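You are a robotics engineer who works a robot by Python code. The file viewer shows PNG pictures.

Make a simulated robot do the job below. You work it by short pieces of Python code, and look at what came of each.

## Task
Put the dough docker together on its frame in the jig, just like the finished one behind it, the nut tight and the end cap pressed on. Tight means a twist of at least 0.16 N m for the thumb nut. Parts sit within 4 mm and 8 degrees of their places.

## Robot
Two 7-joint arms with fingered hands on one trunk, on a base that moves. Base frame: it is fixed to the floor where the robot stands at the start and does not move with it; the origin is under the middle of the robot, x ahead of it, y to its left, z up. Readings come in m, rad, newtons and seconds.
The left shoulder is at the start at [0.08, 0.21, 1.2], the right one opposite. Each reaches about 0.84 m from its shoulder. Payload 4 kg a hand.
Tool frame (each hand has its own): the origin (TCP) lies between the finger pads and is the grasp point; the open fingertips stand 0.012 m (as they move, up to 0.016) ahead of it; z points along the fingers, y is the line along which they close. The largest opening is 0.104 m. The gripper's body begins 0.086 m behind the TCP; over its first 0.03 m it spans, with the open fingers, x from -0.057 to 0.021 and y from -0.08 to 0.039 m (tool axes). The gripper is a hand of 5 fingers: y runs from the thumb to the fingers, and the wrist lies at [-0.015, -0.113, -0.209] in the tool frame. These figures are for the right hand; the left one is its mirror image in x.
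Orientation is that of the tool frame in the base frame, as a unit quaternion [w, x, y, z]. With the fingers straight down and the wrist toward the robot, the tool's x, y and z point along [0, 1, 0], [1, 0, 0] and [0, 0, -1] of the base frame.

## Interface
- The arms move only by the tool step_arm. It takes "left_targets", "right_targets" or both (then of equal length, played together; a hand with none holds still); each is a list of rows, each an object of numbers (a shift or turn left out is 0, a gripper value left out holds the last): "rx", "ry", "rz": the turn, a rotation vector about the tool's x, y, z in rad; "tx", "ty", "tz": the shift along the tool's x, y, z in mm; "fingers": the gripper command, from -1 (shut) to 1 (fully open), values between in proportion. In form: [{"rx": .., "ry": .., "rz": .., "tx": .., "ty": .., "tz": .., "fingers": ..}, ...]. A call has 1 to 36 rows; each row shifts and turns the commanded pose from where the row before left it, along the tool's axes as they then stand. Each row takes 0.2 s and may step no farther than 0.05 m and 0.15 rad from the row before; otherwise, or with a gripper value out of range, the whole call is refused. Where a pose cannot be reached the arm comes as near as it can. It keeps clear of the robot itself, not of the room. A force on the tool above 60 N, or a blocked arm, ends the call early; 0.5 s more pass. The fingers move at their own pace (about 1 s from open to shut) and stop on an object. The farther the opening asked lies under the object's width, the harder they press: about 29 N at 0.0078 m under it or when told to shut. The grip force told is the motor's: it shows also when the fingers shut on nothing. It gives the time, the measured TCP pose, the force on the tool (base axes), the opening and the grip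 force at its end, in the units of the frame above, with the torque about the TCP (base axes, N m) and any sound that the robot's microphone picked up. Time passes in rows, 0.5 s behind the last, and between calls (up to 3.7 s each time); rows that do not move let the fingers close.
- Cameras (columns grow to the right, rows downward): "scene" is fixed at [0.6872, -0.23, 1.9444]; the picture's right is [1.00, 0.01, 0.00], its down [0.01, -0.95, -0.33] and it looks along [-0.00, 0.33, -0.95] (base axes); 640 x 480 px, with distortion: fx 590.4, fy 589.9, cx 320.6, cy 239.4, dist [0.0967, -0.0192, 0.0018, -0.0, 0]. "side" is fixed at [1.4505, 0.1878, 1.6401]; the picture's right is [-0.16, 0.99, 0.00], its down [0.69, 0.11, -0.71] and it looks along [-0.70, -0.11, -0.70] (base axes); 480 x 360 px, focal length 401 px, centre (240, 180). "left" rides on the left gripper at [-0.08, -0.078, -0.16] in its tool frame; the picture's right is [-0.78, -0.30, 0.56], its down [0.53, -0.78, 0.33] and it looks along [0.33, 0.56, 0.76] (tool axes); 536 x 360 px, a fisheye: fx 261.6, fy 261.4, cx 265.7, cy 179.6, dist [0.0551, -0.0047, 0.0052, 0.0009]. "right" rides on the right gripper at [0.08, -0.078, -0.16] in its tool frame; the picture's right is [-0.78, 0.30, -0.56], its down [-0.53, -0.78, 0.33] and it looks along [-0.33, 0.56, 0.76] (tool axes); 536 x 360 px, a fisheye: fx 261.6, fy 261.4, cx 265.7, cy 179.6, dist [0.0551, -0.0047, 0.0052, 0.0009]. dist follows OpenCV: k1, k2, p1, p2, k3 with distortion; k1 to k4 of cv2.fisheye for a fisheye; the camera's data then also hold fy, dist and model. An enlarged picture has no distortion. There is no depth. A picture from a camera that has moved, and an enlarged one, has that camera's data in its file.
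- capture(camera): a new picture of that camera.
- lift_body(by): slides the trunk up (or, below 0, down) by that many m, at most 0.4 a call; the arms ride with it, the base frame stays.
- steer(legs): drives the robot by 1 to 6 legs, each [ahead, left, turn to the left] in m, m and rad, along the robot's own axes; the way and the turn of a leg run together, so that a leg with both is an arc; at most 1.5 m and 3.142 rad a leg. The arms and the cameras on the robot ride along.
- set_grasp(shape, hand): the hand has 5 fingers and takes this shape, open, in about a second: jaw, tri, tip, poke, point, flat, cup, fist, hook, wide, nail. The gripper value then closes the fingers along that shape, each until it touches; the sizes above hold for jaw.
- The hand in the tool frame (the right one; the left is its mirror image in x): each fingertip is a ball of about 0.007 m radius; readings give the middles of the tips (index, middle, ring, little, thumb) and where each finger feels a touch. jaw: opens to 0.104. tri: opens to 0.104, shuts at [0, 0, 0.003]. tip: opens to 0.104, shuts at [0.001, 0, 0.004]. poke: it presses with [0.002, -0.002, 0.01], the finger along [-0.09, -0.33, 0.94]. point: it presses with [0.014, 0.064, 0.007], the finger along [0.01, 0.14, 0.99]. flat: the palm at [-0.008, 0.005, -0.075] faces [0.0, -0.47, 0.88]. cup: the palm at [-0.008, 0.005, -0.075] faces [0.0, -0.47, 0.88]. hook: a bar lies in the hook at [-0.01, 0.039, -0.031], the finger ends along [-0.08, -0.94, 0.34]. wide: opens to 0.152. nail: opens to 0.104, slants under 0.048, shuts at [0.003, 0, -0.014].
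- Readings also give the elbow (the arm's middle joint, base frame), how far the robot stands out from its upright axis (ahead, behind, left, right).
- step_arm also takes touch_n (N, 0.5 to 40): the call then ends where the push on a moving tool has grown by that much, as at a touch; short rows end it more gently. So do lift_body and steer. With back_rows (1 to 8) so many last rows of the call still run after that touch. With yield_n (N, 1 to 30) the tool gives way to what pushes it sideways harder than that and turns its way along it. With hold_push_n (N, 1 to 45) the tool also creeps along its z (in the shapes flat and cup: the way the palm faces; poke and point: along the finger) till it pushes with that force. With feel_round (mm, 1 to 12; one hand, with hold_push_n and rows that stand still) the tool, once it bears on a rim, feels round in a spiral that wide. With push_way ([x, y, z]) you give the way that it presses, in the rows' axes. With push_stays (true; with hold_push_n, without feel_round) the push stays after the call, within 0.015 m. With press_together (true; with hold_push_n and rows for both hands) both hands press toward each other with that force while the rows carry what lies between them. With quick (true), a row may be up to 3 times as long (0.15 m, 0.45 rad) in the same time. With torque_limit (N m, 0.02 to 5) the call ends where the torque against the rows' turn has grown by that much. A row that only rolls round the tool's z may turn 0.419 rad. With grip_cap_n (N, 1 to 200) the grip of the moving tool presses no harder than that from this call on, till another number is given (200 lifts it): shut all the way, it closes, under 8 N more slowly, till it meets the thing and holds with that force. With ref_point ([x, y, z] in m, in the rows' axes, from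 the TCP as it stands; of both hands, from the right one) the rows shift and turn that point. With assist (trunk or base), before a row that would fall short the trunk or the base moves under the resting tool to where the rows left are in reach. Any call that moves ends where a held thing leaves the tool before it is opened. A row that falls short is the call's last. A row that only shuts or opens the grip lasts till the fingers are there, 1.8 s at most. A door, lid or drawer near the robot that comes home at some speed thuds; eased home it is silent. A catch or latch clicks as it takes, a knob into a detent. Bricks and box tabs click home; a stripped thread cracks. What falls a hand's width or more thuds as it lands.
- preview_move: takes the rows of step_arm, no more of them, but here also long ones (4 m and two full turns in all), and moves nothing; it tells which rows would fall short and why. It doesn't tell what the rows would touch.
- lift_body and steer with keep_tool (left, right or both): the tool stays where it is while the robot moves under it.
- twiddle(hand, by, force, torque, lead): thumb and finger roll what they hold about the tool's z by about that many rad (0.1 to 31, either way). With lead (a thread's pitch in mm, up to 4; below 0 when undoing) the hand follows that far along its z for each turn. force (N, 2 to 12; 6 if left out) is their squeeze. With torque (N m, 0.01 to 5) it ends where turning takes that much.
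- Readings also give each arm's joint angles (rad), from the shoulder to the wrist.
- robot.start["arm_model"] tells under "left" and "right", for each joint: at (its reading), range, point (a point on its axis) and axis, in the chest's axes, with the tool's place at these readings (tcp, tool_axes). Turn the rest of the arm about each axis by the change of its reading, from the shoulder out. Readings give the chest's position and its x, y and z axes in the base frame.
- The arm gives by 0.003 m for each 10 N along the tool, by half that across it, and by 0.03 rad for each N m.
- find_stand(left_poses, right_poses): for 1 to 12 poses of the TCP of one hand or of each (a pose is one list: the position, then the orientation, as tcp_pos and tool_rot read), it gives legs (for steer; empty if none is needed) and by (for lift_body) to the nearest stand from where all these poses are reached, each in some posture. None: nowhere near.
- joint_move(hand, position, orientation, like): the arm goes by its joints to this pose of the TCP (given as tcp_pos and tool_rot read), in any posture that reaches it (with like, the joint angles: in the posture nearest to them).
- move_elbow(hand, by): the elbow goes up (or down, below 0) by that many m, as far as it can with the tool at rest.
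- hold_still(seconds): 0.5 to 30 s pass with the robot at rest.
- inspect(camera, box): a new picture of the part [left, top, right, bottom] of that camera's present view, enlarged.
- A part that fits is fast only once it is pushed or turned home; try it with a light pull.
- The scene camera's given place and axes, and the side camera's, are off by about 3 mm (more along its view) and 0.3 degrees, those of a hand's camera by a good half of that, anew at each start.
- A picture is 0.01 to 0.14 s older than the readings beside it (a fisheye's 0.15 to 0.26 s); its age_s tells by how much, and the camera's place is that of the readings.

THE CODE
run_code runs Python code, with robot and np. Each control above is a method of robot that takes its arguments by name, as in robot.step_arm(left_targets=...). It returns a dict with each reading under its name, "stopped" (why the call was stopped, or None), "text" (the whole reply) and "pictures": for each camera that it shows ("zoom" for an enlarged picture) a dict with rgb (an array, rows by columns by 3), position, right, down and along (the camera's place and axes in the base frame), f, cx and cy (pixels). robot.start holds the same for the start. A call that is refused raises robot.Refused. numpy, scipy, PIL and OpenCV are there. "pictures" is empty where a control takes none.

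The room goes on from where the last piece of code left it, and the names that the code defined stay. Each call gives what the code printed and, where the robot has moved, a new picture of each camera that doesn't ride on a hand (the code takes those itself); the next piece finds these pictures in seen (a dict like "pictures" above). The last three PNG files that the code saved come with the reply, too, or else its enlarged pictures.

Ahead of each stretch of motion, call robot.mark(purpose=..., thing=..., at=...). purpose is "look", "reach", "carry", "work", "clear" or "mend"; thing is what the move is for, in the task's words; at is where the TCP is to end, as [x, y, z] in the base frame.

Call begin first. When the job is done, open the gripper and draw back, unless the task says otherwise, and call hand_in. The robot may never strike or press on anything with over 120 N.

Request:
begin()

```text
The code runs in /workdir/runs/start0.
time: 0.0
left_tcp_pos: [0.4308, 0.2766, 1.2335]
left_tool_rot: [-0.001, 0.708, 0.707, -0.001]
left_ft_force: [0.1, 0.9, 0.5]
left_ft_torque: [0.0, 0.0, 0.02]
left_width: 0.1036
left_grip_force: 0.0
left_shape: jaw
left_fingertips: [[-0.0053, 0.0584, 0.0024], [0.011, 0.0586, 0.0041], [0.0281, 0.0597, -0.0002], [0.0422, 0.0568, -0.0192], [-0.0004, -0.0587, 0.0022]]
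left_joint angles: [1.0, 1.682, -0.611, 1.773, 1.403, -2.014, 0.649]
left_elbow: [0.2304, 0.4685, 1.2187]
right_tcp_pos: [0.4911, -0.0521, 1.2079]
right_tool_rot: [0.0, 0.707, 0.707, -0.002]
right_ft_force: [-0.5, -0.4, 0.0]
right_ft_torque: [-0.01, -0.02, 0.0]
right_width: 0.1037
right_grip_force: 0.1
right_shape: jaw
right_fingertips: [[0.006, 0.0577, 0.0033], [-0.0109, 0.0588, 0.0037], [-0.0284, 0.0593, 0.0001], [-0.0437, 0.0573, -0.019], [-0.0001, -0.0588, 0.0022]]
right_joint angles: [-0.89, 1.487, 0.527, 1.583, -1.063, -2.014, -0.302]
right_elbow: [0.2557, 0.0285, 1.1588]
trunk travel left (down, up): [-0.575, 0.265]
robot x, y, heading: [0.0003, 0.0031, 0.003]
stands out: [0.568, 0.27, 0.546, 0.299]
chest position: [0.0024, 0.0017, 1.2004]
chest axes: [[1.0, 0.0, -0.0025], [0.0, 1.0, -0.0015], [0.0025, 0.0015, 1.0]]
at 0 s; pictures: scene, side
```

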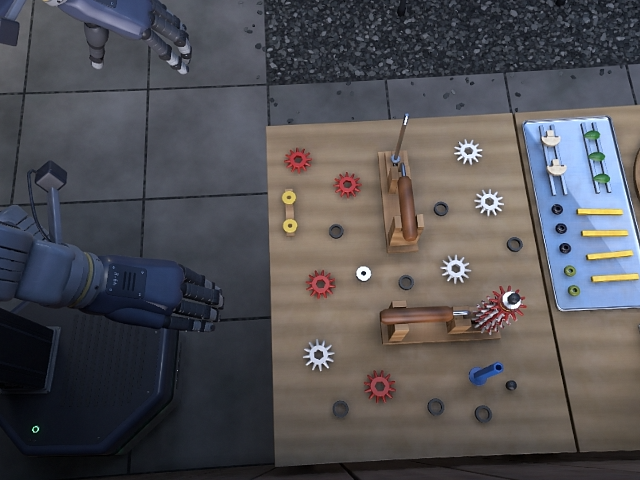

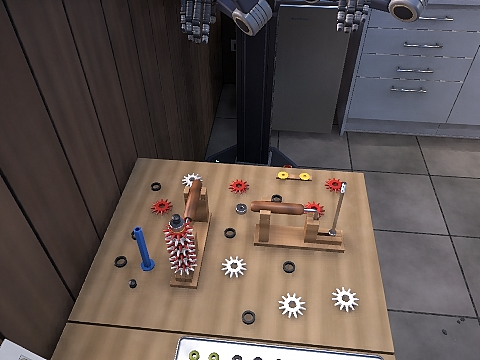

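```python
import json
from PIL import Image
print(robot.start.keys())
for k,v in robot.start.items():
    if k not in ('pictures','text'): print(k, v)
for c,p in robot.start['pictures'].items():
    print(c,{k:v for k,v in p.items() if k!='rgb'})
r=robot.inspect(camera='scene',box=[260,100,540,310])
print(r['text'])
z=r['pictures']['zoom']; print({k:v for k,v in z.items() if k!='rgb'}, z['rgb'].shape)
r=robot.inspect(camera='scene',box=[270,250,550,460])
r=robot.inspect(camera='side',box=[100,160,380,340])
```

```text
dict_keys(['stopped', 'text', 'time', 'left_tcp_pos', 'left_tool_rot', 'left_ft_force', 'left_ft_torque', 'left_width', 'left_grip_force', 'left_shape', 'left_fingertips', 'left_joint angles', 'left_elbow', 'right_tcp_pos', 'right_tool_rot', 'right_ft_force', 'right_ft_torque', 'right_width', 'right_grip_force', 'right_shape', 'right_fingertips', 'right_joint angles', 'right_elbow', 'trunk travel left (down, up)', 'robot x, y, heading', 'stands out', 'chest position', 'chest axes', 'pictures', 'arm_model'])
stopped None
time 0.0
left_tcp_pos [0.4308, 0.2766, 1.2335]
left_tool_rot [-0.001, 0.708, 0.707, -0.001]
left_ft_force [0.1, 0.9, 0.5]
left_ft_torque [0.0, 0.0, 0.02]
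left_width 0.1036
left_grip_force 0.0
left_shape jaw
left_fingertips [[-0.0053, 0.0584, 0.0024], [0.011, 0.0586, 0.0041], [0.0281, 0.0597, -0.0002], [0.0422, 0.0568, -0.0192], [-0.0004, -0.0587, 0.0022]]
left_joint angles [1.0, 1.682, -0.611, 1.773, 1.403, -2.014, 0.649]
left_elbow [0.2304, 0.4685, 1.2187]
right_tcp_pos [0.4911, -0.0521, 1.2079]
right_tool_rot [0.0, 0.707, 0.707, -0.002]
right_ft_force [-0.5, -0.4, 0.0]
right_ft_torque [-0.01, -0.02, 0.0]
right_width 0.1037
right_grip_force 0.1
right_shape jaw
right_fingertips [[0.006, 0.0577, 0.0033], [-0.0109, 0.0588, 0.0037], [-0.0284, 0.0593, 0.0001], [-0.0437, 0.0573, -0.019], [-0.0001, -0.0588, 0.0022]]
right_joint angles [-0.89, 1.487, 0.527, 1.583, -1.063, -2.014, -0.302]
right_elbow [0.2557, 0.0285, 1.1588]
trunk travel left (down, up) [-0.575, 0.265]
robot x, y, heading [0.0003, 0.0031, 0.003]
stands out [0.568, 0.27, 0.546, 0.299]
chest position [0.0024, 0.0017, 1.2004]
chest axes [[1.0, 0.0, -0.0025], [0.0, 1.0, -0.0015], [0.0025, 0.0015, 1.0]]
arm_model {'left': {'at': [1.00007, 1.68302, -0.61121, 1.77291, 1.40255, -2.01341, 0.64926], 'range': [[-1.8675, 1.8675], [-1.15192, 2.16421], [-2.56563, 2.56563], [0.03491, 2.56563], [-2.86234, 2.86234], [-2.00713, 2.00713], [-3.00197, 3.00197]], 'point': [[0.0769, 0.2081, 0.0706], [0.077, 0.2082, 0.0006], [0.1253, 0.2835, 0.0109], [0.2293, 0.4668, 0.0187], [0.2473, 0.3993, 0.0876], [0.3116, 0.2875, 0.2456], [0.3538, 0.2876, 0.1898]], 'axis': [[-0.0025, -0.0015, 1.0], [0.8416, -0.5402, 0.0013], [-0.5365, -0.8361, -0.1146], [0.7253, -0.3874, -0.5691], [-0.3149, 0.5484, -0.7747], [-0.4821, -0.7955, -0.3671], [-0.6039, -0.0019, 0.7971]], 'slides': [False, False, False, False, False, False, False], 'tcp': [0.4256, 0.273, 0.0366], 'tool_axes': [[0.0002, 1.0, 0.0026], [1.0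, -0.0003, 0.0026], [0.0026, 0.0026, -1.0]]}, 'right': {'at': [-0.89099, 1.48772, 0.52761, 1.58214, -1.06273, -2.01411, -0.30247], 'range': [[-1.8675, 1.8675], [-1.15192, 2.16421], [-2.56563, 2.56563], [0.03491, 2.56563], [-2.86234, 2.86234], [-2.00713, 2.00713], [-3.00197, 3.00197]], 'point': [[0.0769, -0.2119, 0.07], [0.077, -0.2118, 0.0], [0.1334, -0.142, -0.0072], [0.2564, 0.026, -0.0413], [0.2847, -0.0155, 0.0429], [0.3719, -0.0707, 0.2189], [0.4142, -0.0706, 0.1631]], 'axis': [[0.0025, 0.0015, -1.0], [0.7777, -0.6287, 0.001], [0.6267, 0.7751, -0.0802], [0.6469, -0.5749, -0.501], [0.4273, -0.2709, 0.8626], [-0.2372, -0.9542, -0.1822], [0.6048, 0.0017, -0.7963]], 'slides': [False, False, False, False, False, False, False], 'tcp': [0.4862, -0.0553, 0.0101], 'tool_axes': [[-0.0001, 1.0, 0.0021], [1.0, 0.0, 0.0038], [0.0038, 0.0021, -1.0]]}}
scene {'position': array([ 0.6872, -0.23  ,  1.9444]), 'right': array([1.    , 0.0062, 0.    ]), 'down': array([ 0.0059, -0.9451, -0.3267]), 'along': array([-0.002 ,  0.3267, -0.9451]), 'f': 590.4, 'cx': 320.6, 'cy': 239.4, 'fy': 589.9, 'dist': array([ 0.0967, -0.0192,  0.0018, -0.    ,  0.    ]), 'model': 'radial', 'age_s': 0.022}
right {'position': array([0.415 , 0.0281, 1.3678]), 'right': array([ 0.2966, -0.7755,  0.5573]), 'down': array([-0.7771, -0.5352, -0.3313]), 'along': array([ 0.5552, -0.3349, -0.7614]), 'f': 261.6, 'cx': 265.7, 'cy': 179.6, 'fy': 261.4, 'dist': array([ 0.0551, -0.0047,  0.0052,  0.0009]), 'model': 'fisheye', 'age_s': 0.224}
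left {'position': array([0.3556, 0.1958, 1.3946]), 'right': array([-0.2985, -0.7763, -0.5553]), 'down': array([-0.7765,  0.5358, -0.3316]), 'along': array([ 0.555 ,  0.3321, -0.7627]), 'f': 261.6, 'cx': 265.7, 'cy': 179.6, 'fy': 261.4, 'dist': array([ 0.0551, -0.0047,  0.0052,  0.0009]), 'model': 'fisheye', 'age_s': 0.234}
side {'position': array([1.4505, 0.1878, 1.6401]), 'right': array([-0.16  ,  0.9871,  0.    ]), 'down': array([ 0.6925,  0.1122, -0.7127]), 'along': array([-0.7035, -0.114 , -0.7015]), 'f': 400.9, 'cx': 240.0, 'cy': 180.0, 'age_s': 0.048}
2.29 times; it has an f, cx and cy of its own
{'position': array([ 0.6872, -0.23  ,  1.9444]), 'right': array([1.    , 0.0062, 0.    ]), 'down': array([ 0.0059, -0.9451, -0.3267]), 'along': array([-0.002 ,  0.3267, -0.9451]), 'f': 1354.1, 'cx': 140.9, 'cy': 318.3, 'age_s': 0.022} (480, 640, 3)
at 0 s; pictures: 002_zoom.png, 003_zoom.png, 004_zoom.png
```

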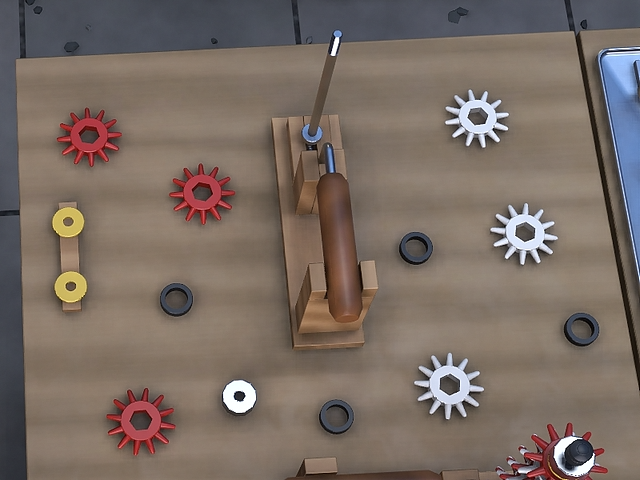

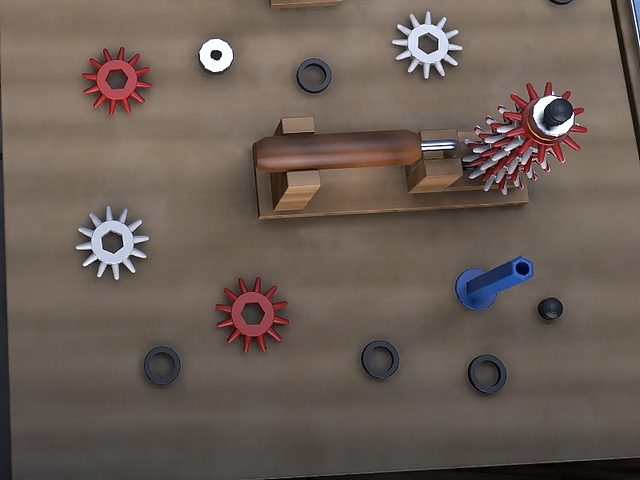

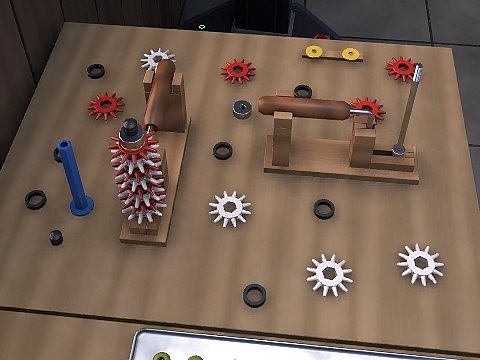

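```python
Z={}
def insp(name,cam,box):
    r=robot.inspect(camera=cam,box=box); Z[name]=r['pictures']['zoom']; return Z[name]
insp('side_model','side',[140,205,220,295])
insp('scene_model','scene',[450,270,550,350])
insp('side_jig','side',[260,165,360,255])
```

```text
at 0 s; pictures: 005_zoom.png, 006_zoom.png, 007_zoom.png
```

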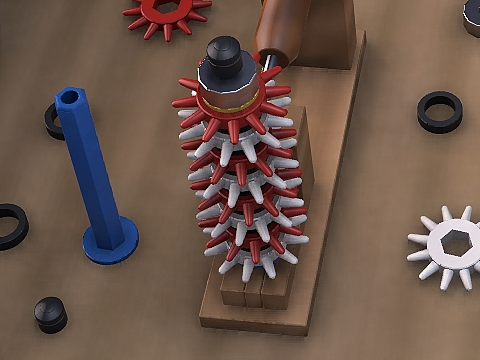

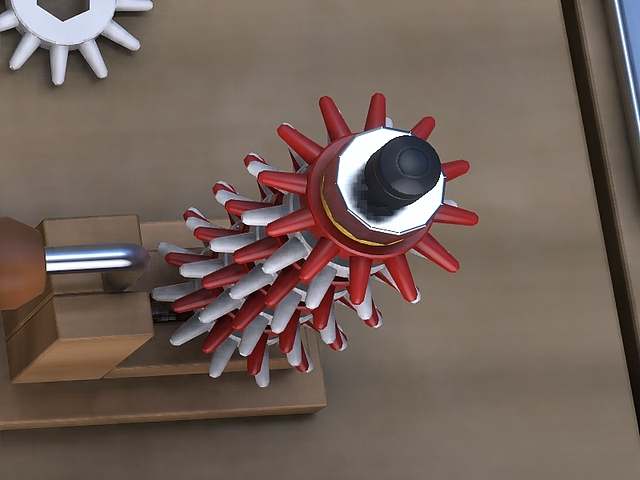

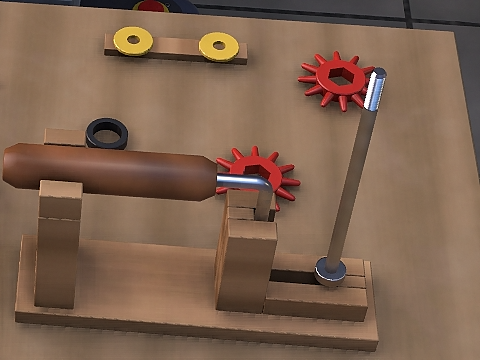

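```python
insp('side_model2','side',[155,208,205,250])
insp('side_model3','side',[155,240,205,285])
insp('side_washer','side',[268,160,328,195])
```

```text
at 0 s; pictures: 008_zoom.png, 009_zoom.png, 010_zoom.png
```

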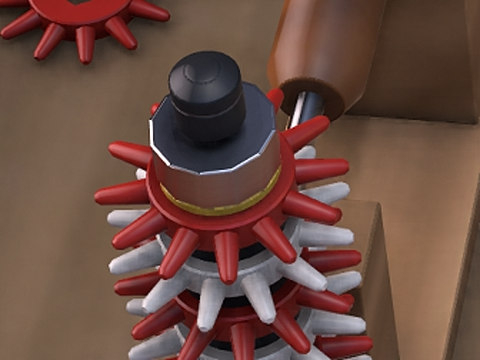

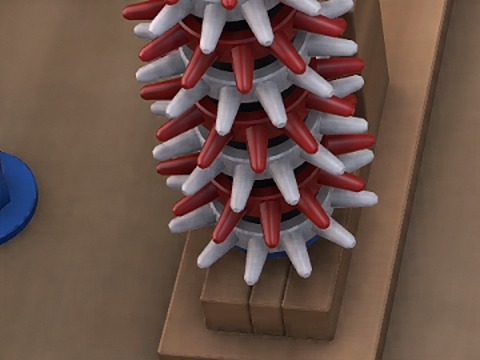

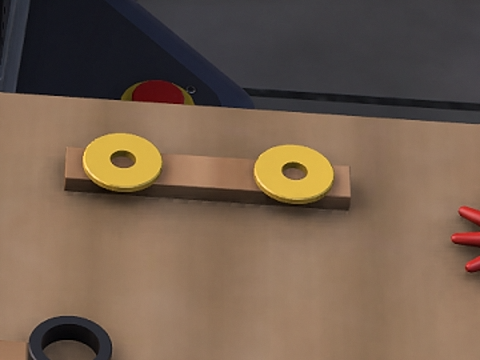

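```python
r=robot.capture(camera='right'); Image.fromarray(r['pictures']['right']['rgb']).resize((1072,720),Image.LANCZOS).save('r.png')
r=robot.capture(camera='left'); Image.fromarray(r['pictures']['left']['rgb']).resize((1072,720),Image.LANCZOS).save('l.png')
```

```text
at 0 s; pictures: r.png, l.png
```

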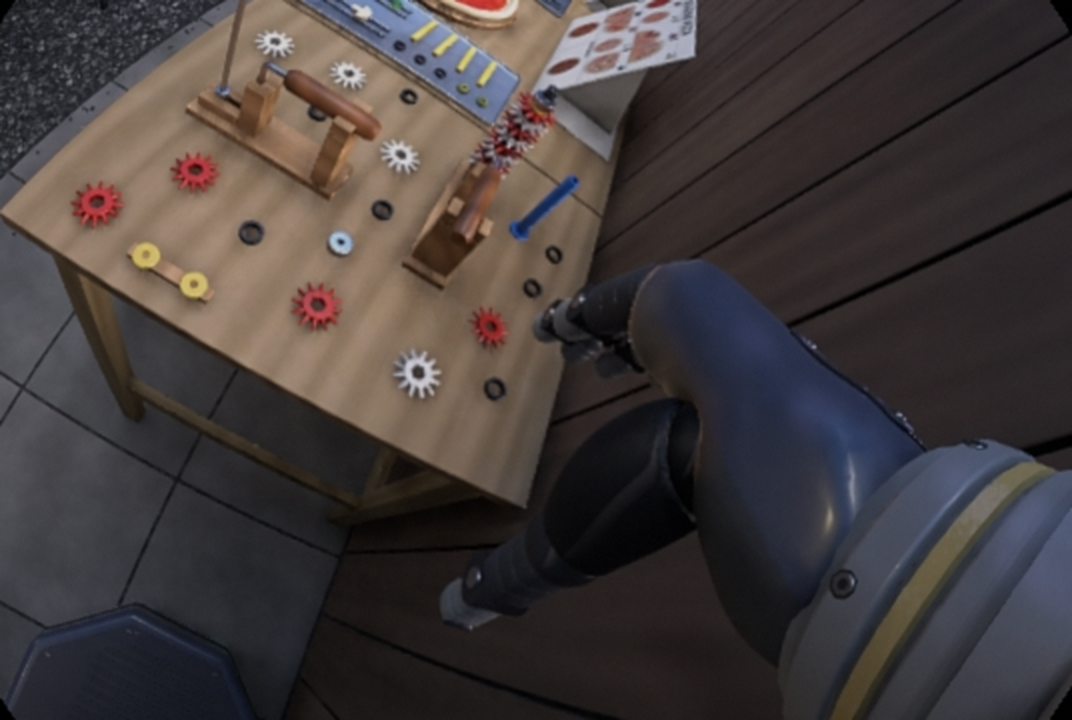

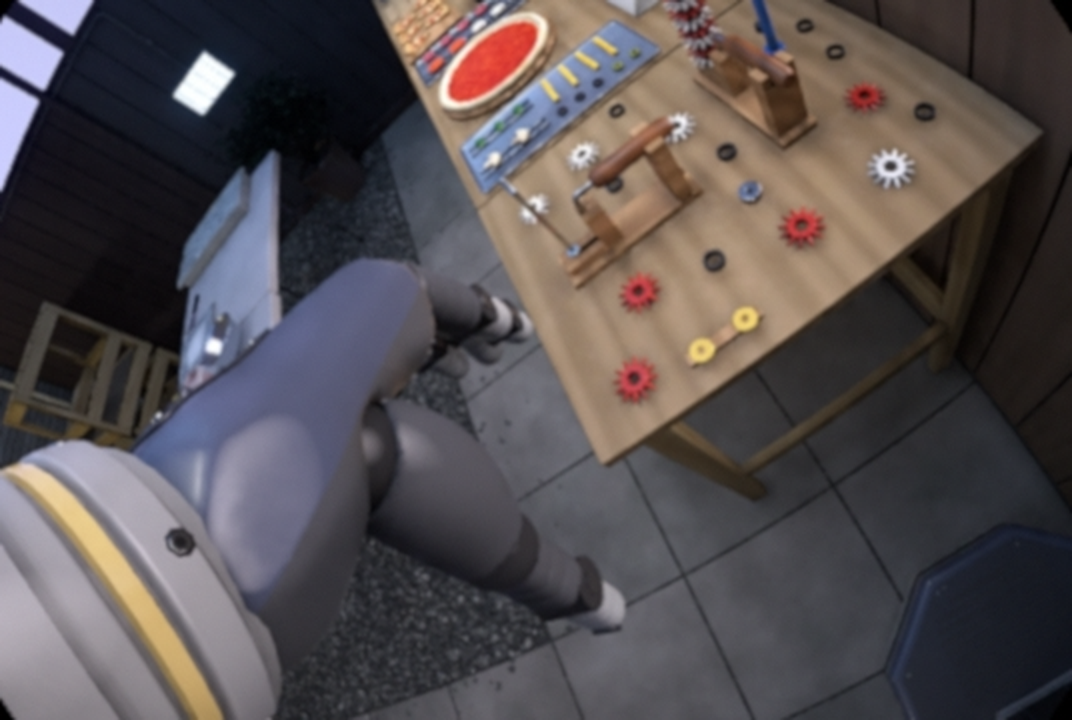

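```python
insp('r_model','right',[225,35,295,105])
insp('l_model','left',[325,0,385,50])
insp('r_jig','right',[85,0,165,70])
```

```text
at 0 s; pictures: 013_zoom.png, 014_zoom.png, 015_zoom.png
```

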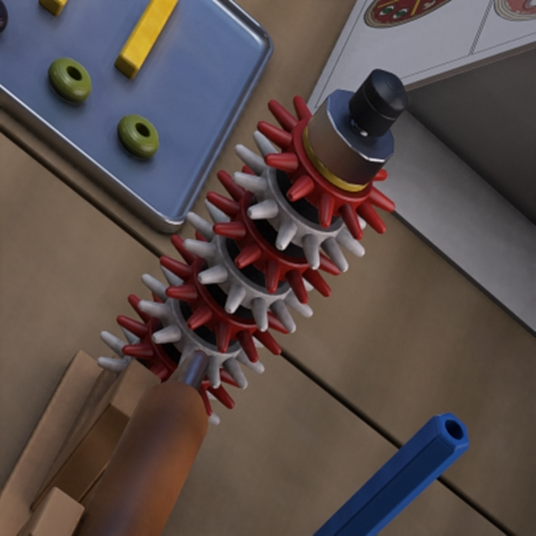

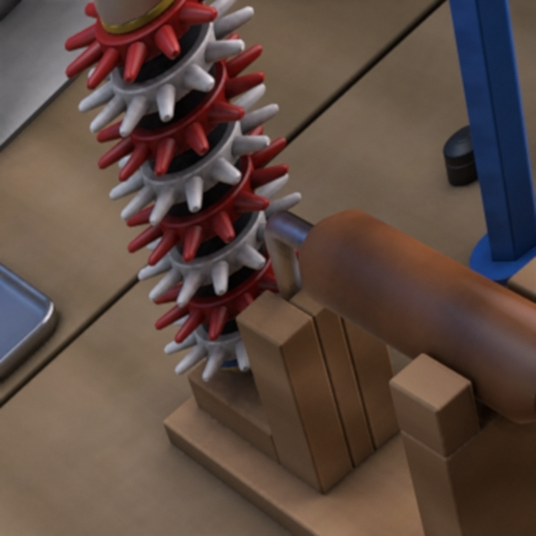

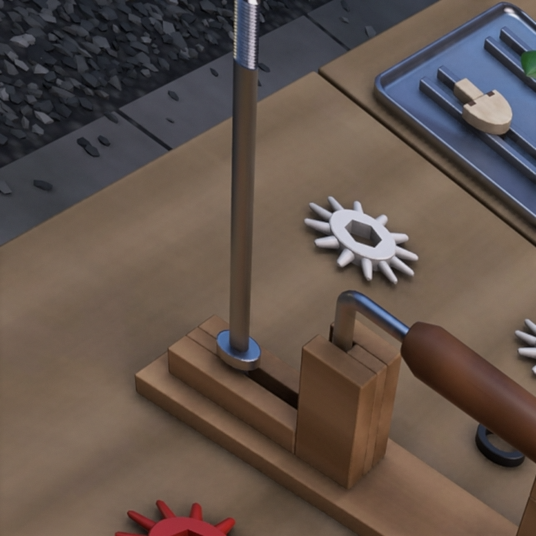

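```python
z=insp('l_model2','left',[340,28,364,50])
Image.fromarray(z['rgb']).resize((1072,1072),Image.BICUBIC).save('a.png')
z=insp('side_foot','side',[168,262,198,286])
Image.fromarray(z['rgb']).resize((960,720),Image.BICUBIC).save('b.png')
```

```text
at 0 s; pictures: a.png, b.png
```

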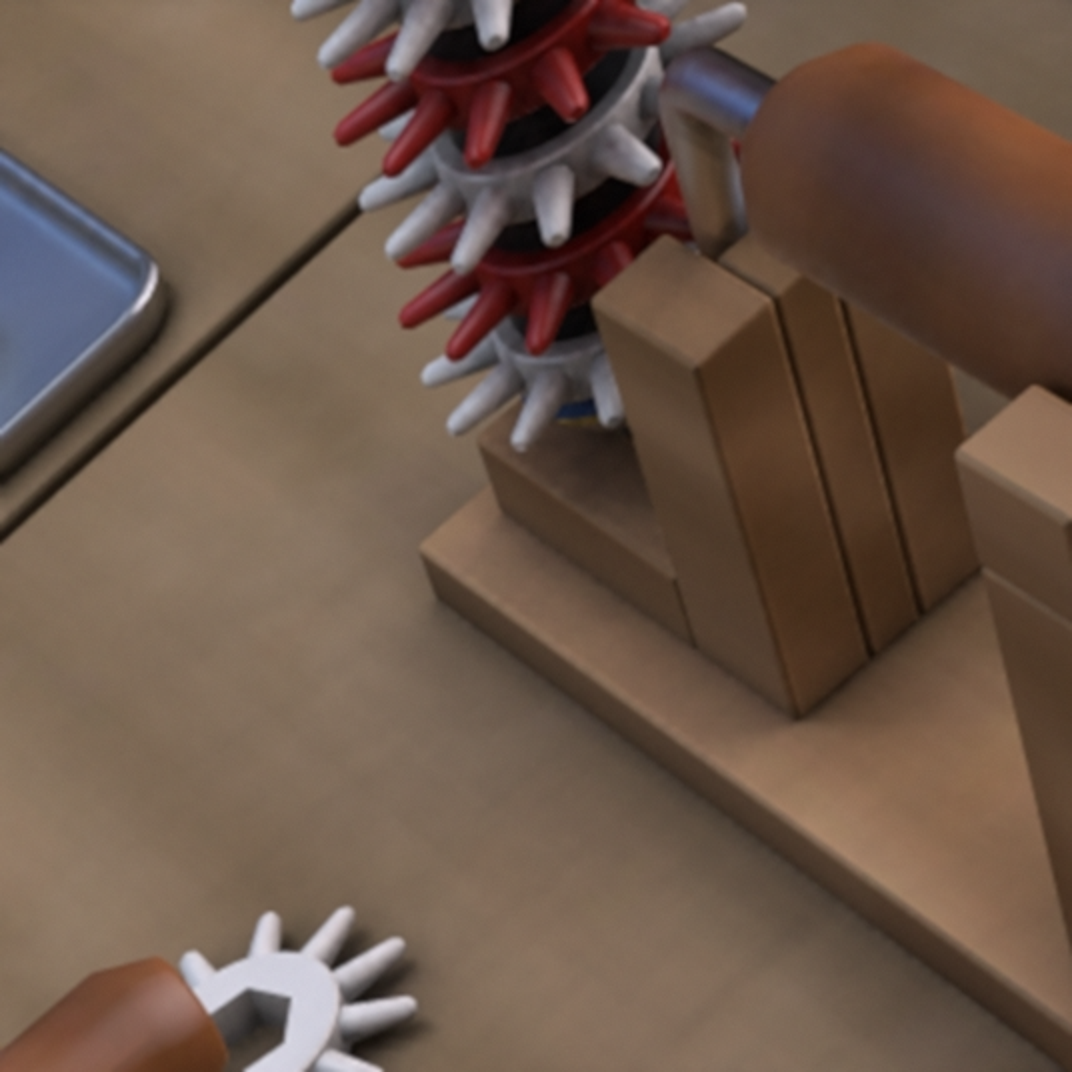

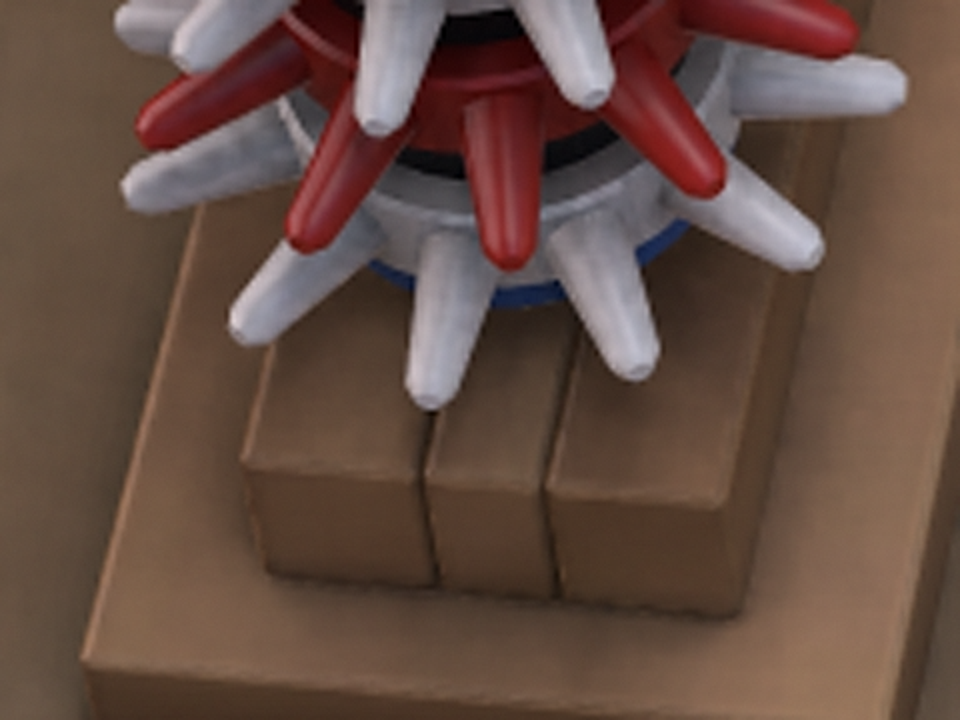

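```python
import cv2
from scipy.spatial.transform import Rotation as Rot
from scipy.optimize import least_squares
def camR(p):
    R=np.array([p['right'],p['down'],p['along']],float)
    U,_,Vt=np.linalg.svd(R); return U@Vt   # rows: cam axes
def proj(p,P):
    P=np.atleast_2d(np.array(P,float)); X=(P-p['position'])@camR(p).T
    x=X[:,0]/X[:,2]; y=X[:,1]/X[:,2]
    m=p.get('model'); fy=p.get('fy',p['f'])
    if m=='radial':
        k1,k2,p1,p2,k3=p['dist']; r2=x*x+y*y; d=1+k1*r2+k2*r2**2+k3*r2**3
        x,y=x*d+2*p1*x*y+p2*(r2+2*x*x), y*d+p1*(r2+2*y*y)+2*p2*x*y
    elif m=='fisheye':
        r=np.hypot(X[:,0],X[:,1]); th=np.arctan2(r,X[:,2]); k=p['dist']
        td=th*(1+k[0]*th**2+k[1]*th**4+k[2]*th**6+k[3]*th**8)
        x=X[:,0]/np.maximum(r,1e-12)*td; y=X[:,1]/np.maximum(r,1e-12)*td
    return np.stack([p['f']*x+p['cx'],fy*y+p['cy']],1)
def ray(p,u,v):
    m=p.get('model'); fy=p.get('fy',p['f'])
    K=np.array([[p['f'],0,p['cx']],[0,fy,p['cy']],[0,0,1.]])
    pt=np.array([[[u,v]]],float)
    if m=='radial': x,y=cv2.undistortPoints(pt,K,np.array(p['dist']))[0,0]
    elif m=='fisheye': x,y=cv2.fisheye.undistortPoints(pt,K,np.array(p['dist']))[0,0]
    else: x,y=(u-p['cx'])/p['f'],(v-p['cy'])/fy
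    d=camR(p).T@np.array([x,y,1.]); return d/np.linalg.norm(d)
def onz(p,u,v,z):
    d=ray(p,u,v); return p['position']+d*(z-p['position'][2])/d[2]
def tri(obs):
    A=np.zeros((3,3));b=np.zeros(3)
    for p,u,v in obs:
        d=ray(p,u,v);M=np.eye(3)-np.outer(d,d);A+=M;b+=M@p['position']
    P=np.linalg.solve(A,b)
    res=[np.linalg.norm(np.cross(P-p['position'],ray(p,u,v))) for p,u,v in obs]
    return P,np.array(res)
np.set_printoptions(precision=4,suppress=True,linewidth=150)
S=robot.start['pictures']
obs={
'R1':[(298,160),(336,185),(97/2,203/2),(634/2,380/2)],
'R2':[(347,185),(315,209),(195/2,171/2),(638/2,291/2)],
'R3':[(320,284),(239,186),(317/2,305/2),(802/2,226/2)],
'R4':[(379,386),(161,206),(489/2,326/2),(865/2,96/2)],
'W1':[(468,151),(345,298),(274/2,42/2),(535/2,207/2)],
'W2':[(489,202),(292,305),(348/2,74/2),(583/2,154/2)],
'W3':[(456,268),(233,266),(399/2,155/2),(680/2,126/2)],
'W4':[(319,354),(191,180),(417/2,372/2),(891/2,167/2)],
'nut':[(363,273),(241,208),(340/2,242/2),(750/2,190/2)],
'wa1':[(289,197),(305,176),(145/2,255/2),(701/2,350/2)],
'wa2':[(290,226),(283,175),(193/2,285/2),(745/2,318/2)],
}
for k,o in obs.items():
    P,res=tri([(S[c],*uv) for c,uv in zip(['scene','side','right','left'],o)])
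    print(k,P,res*1000)
for k,z in Z.items(): print(k,{a:b for a,b in z.items() if a!='rgb'},z['rgb'].shape)
```

```text
R1 [0.6389 0.3207 0.8533] [2.0137 4.1113 0.7577 2.8954]
R2 [0.7389 0.2645 0.856 ] [2.3594 5.3079 0.3184 4.2444]
R3 [0.6853 0.0574 0.8554] [1.2724 3.93   1.91   4.5629]
R4 [ 0.7913 -0.1298  0.8564] [0.5468 2.0403 3.5601 4.9299]
W1 [0.9848 0.3369 0.8585] [1.4434 3.4095 3.0563 7.0863]
W2 [1.0183 0.2262 0.8569] [0.9851 3.3321 2.3058 5.712 ]
W3 [0.9423 0.0877 0.8562] [2.522  2.1376 4.314  8.3364]
W4 [ 0.6835 -0.0756  0.8556] [1.0196 1.6294 2.8764 4.7541]
nut [0.7673 0.0773 0.86  ] [1.3568 3.259  2.2443 5.2479]
wa1 [0.6219 0.2351 0.859 ] [0.9151 3.2419 0.8713 3.4286]
wa2 [0.6256 0.1743 0.8577] [1.441  2.8577 1.7702 3.5255]
side_model {'position': array([1.4505, 0.1878, 1.6401]), 'right': array([-0.16  ,  0.9871,  0.    ]), 'down': array([ 0.6925,  0.1122, -0.7127]), 'along': array([-0.7035, -0.114 , -0.7015]), 'f': 1603.5, 'cx': 480.0, 'cy': -100.0, 'age_s': 0.048} (360, 480, 3)
scene_model {'position': array([ 0.6872, -0.23  ,  1.9444]), 'right': array([1.    , 0.0062, 0.    ]), 'down': array([ 0.0059, -0.9451, -0.3267]), 'along': array([-0.002 ,  0.3267, -0.9451]), 'f': 3557.9, 'cx': -748.2, 'cy': -181.3, 'age_s': 0.022} (480, 640, 3)
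side_jig {'position': array([1.4505, 0.1878, 1.6401]), 'right': array([-0.16  ,  0.9871,  0.    ]), 'down': array([ 0.6925,  0.1122, -0.7127]), 'along': array([-0.7035, -0.114 , -0.7015]), 'f': 1603.5, 'cx': -40.0, 'cy': 60.0, 'age_s': 0.048} (360, 480, 3)
side_model2 {'position': array([1.4505, 0.1878, 1.6401]), 'right': array([-0.16  ,  0.9871,  0.    ]), 'down': array([ 0.6925,  0.1122, -0.7127]), 'along': array([-0.7035, -0.114 , -0.7015]), 'f': 3436.2, 'cx': 754.3, 'cy': -240.0, 'age_s': 0.048} (360, 480, 3)
side_model3 {'position': array([1.4505, 0.1878, 1.6401]), 'right': array([-0.16  ,  0.9871,  0.    ]), 'down': array([ 0.6925,  0.1122, -0.7127]), 'along': array([-0.7035, -0.114 , -0.7015]), 'f': 3207.1, 'cx': 720.0, 'cy': -480.0, 'age_s': 0.048} (360, 480, 3)
side_washer {'position': array([1.4505, 0.1878, 1.6401]), 'right': array([-0.16  ,  0.9871,  0.    ]), 'down': array([ 0.6925,  0.1122, -0.7127]), 'along': array([-0.7035, -0.114 , -0.7015]), 'f': 3207.1, 'cx': -224.0, 'cy': 200.0, 'age_s': 0.048} (360, 480, 3)
r_model {'position': array([0.415 , 0.0281, 1.3678]), 'right': array([ 0.2966, -0.7755,  0.5573]), 'down': array([-0.7771, -0.5352, -0.3313]), 'along': array([ 0.5552, -0.3349, -0.7614]), 'f': 1686.0, 'cx': 308.6, 'cy': 1028.2, 'age_s': 0.224} (536, 536, 3)
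l_model {'position': array([0.3556, 0.1958, 1.3946]), 'right': array([-0.2985, -0.7763, -0.5553]), 'down': array([-0.7765,  0.5358, -0.3316]), 'along': array([ 0.555 ,  0.3321, -0.7627]), 'f': 1683.5, 'cx': -416.7, 'cy': 1441.1, 'age_s': 0.234} (536, 536, 3)
r_jig {'position': array([0.415 , 0.0281, 1.3678]), 'right': array([ 0.2966, -0.7755,  0.5573]), 'down': array([-0.7771, -0.5352, -0.3313]), 'along': array([ 0.5552, -0.3349, -0.7614]), 'f': 1018.5, 'cx': 967.4, 'cy': 983.9, 'age_s': 0.224} (536, 536, 3)
l_model2 {'position': array([0.3556, 0.1958, 1.3946]), 'right': array([-0.2985, -0.7763, -0.5553]), 'down': array([-0.7765,  0.5358, -0.3316]), 'along': array([ 0.555 ,  0.3321, -0.7627]), 'f': 1999.5, 'cx': -479.3, 'cy': 1484.6, 'age_s': 0.234} (536, 536, 3)
side_foot {'position': array([1.4505, 0.1878, 1.6401]), 'right': array([-0.16  ,  0.9871,  0.    ]), 'down': array([ 0.6925,  0.1122, -0.7127]), 'along': array([-0.7035, -0.114 , -0.7015]), 'f': 6013.3, 'cx': 1095.0, 'cy': -1230.0, 'age_s': 0.048} (360, 480, 3)
at 0 s; pictures: none, as the robot has not moved
```

```python
def zoom_at(cam,P,half_m,pic=None):
    p=pic if pic is not None else S[cam]
    uv=proj(p,P)[0]; d=np.linalg.norm(np.array(P)-p['position'])
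    h=max(half_m/d*p['f'],6)
    H,W=p['rgb'].shape[:2]
    asp={'scene':4/3,'side':4/3}.get(cam,1.0)
    box=[uv[0]-h*asp,uv[1]-h,uv[0]+h*asp,uv[1]+h]
    box=[int(max(0,box[0])),int(max(0,box[1])),int(min(W,box[2]+1)),int(min(H,box[3]+1))]
    return robot.inspect(camera=cam,box=box)['pictures']['zoom']
def sheet(pics,name,size=(480,360),cols=3):
    ims=[]
    for p in pics:
        a=p['rgb'] if isinstance(p,dict) else p
        im=Image.fromarray(a); s=min(size[0]/im.width,size[1]/im.height)
        ims.append(im.resize((int(im.width*s),int(im.height*s)),Image.LANCZOS))
    rows=(len(ims)+cols-1)//cols
    out=Image.new('RGB',(size[0]*cols,size[1]*rows))
    for i,im in enumerate(ims): out.paste(im,((i%cols)*size[0],(i//cols)*size[1]))
    out.save(name)
P0={}
for k,o in obs.items():
    P0[k]=tri([(S[c],*uv) for c,uv in zip(['scene','side','right','left'],o)])[0]
ZS={}
for k in ['R3','W4','nut']:
    for c in ['scene','side','right','left']:
        ZS[k,c]=zoom_at(c,P0[k],0.04)
for k in ['R3','W4','nut']:
    sheet([ZS[k,c] for c in ['scene','side','right','left']],k+'.png',size=(640,480),cols=2)
    print([ (ZS[k,c]['f'],ZS[k,c]['rgb'].shape) for c in ['scene','side','right','left']])
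```

```text
[(6602.9, (480, 640, 3)), (4810.6, (360, 480, 3)), (1999.5, (536, 536, 3)), (1999.5, (536, 536, 3))]
[(6518.5, (480, 640, 3)), (4934.0, (360, 480, 3)), (1999.5, (536, 536, 3)), (1999.5, (536, 536, 3))]
[(6602.9, (480, 640, 3)), (4510.0, (360, 480, 3)), (1999.5, (536, 536, 3)), (1999.5, (536, 536, 3))]
at 0 s; pictures: R3.png, W4.png, nut.png
```

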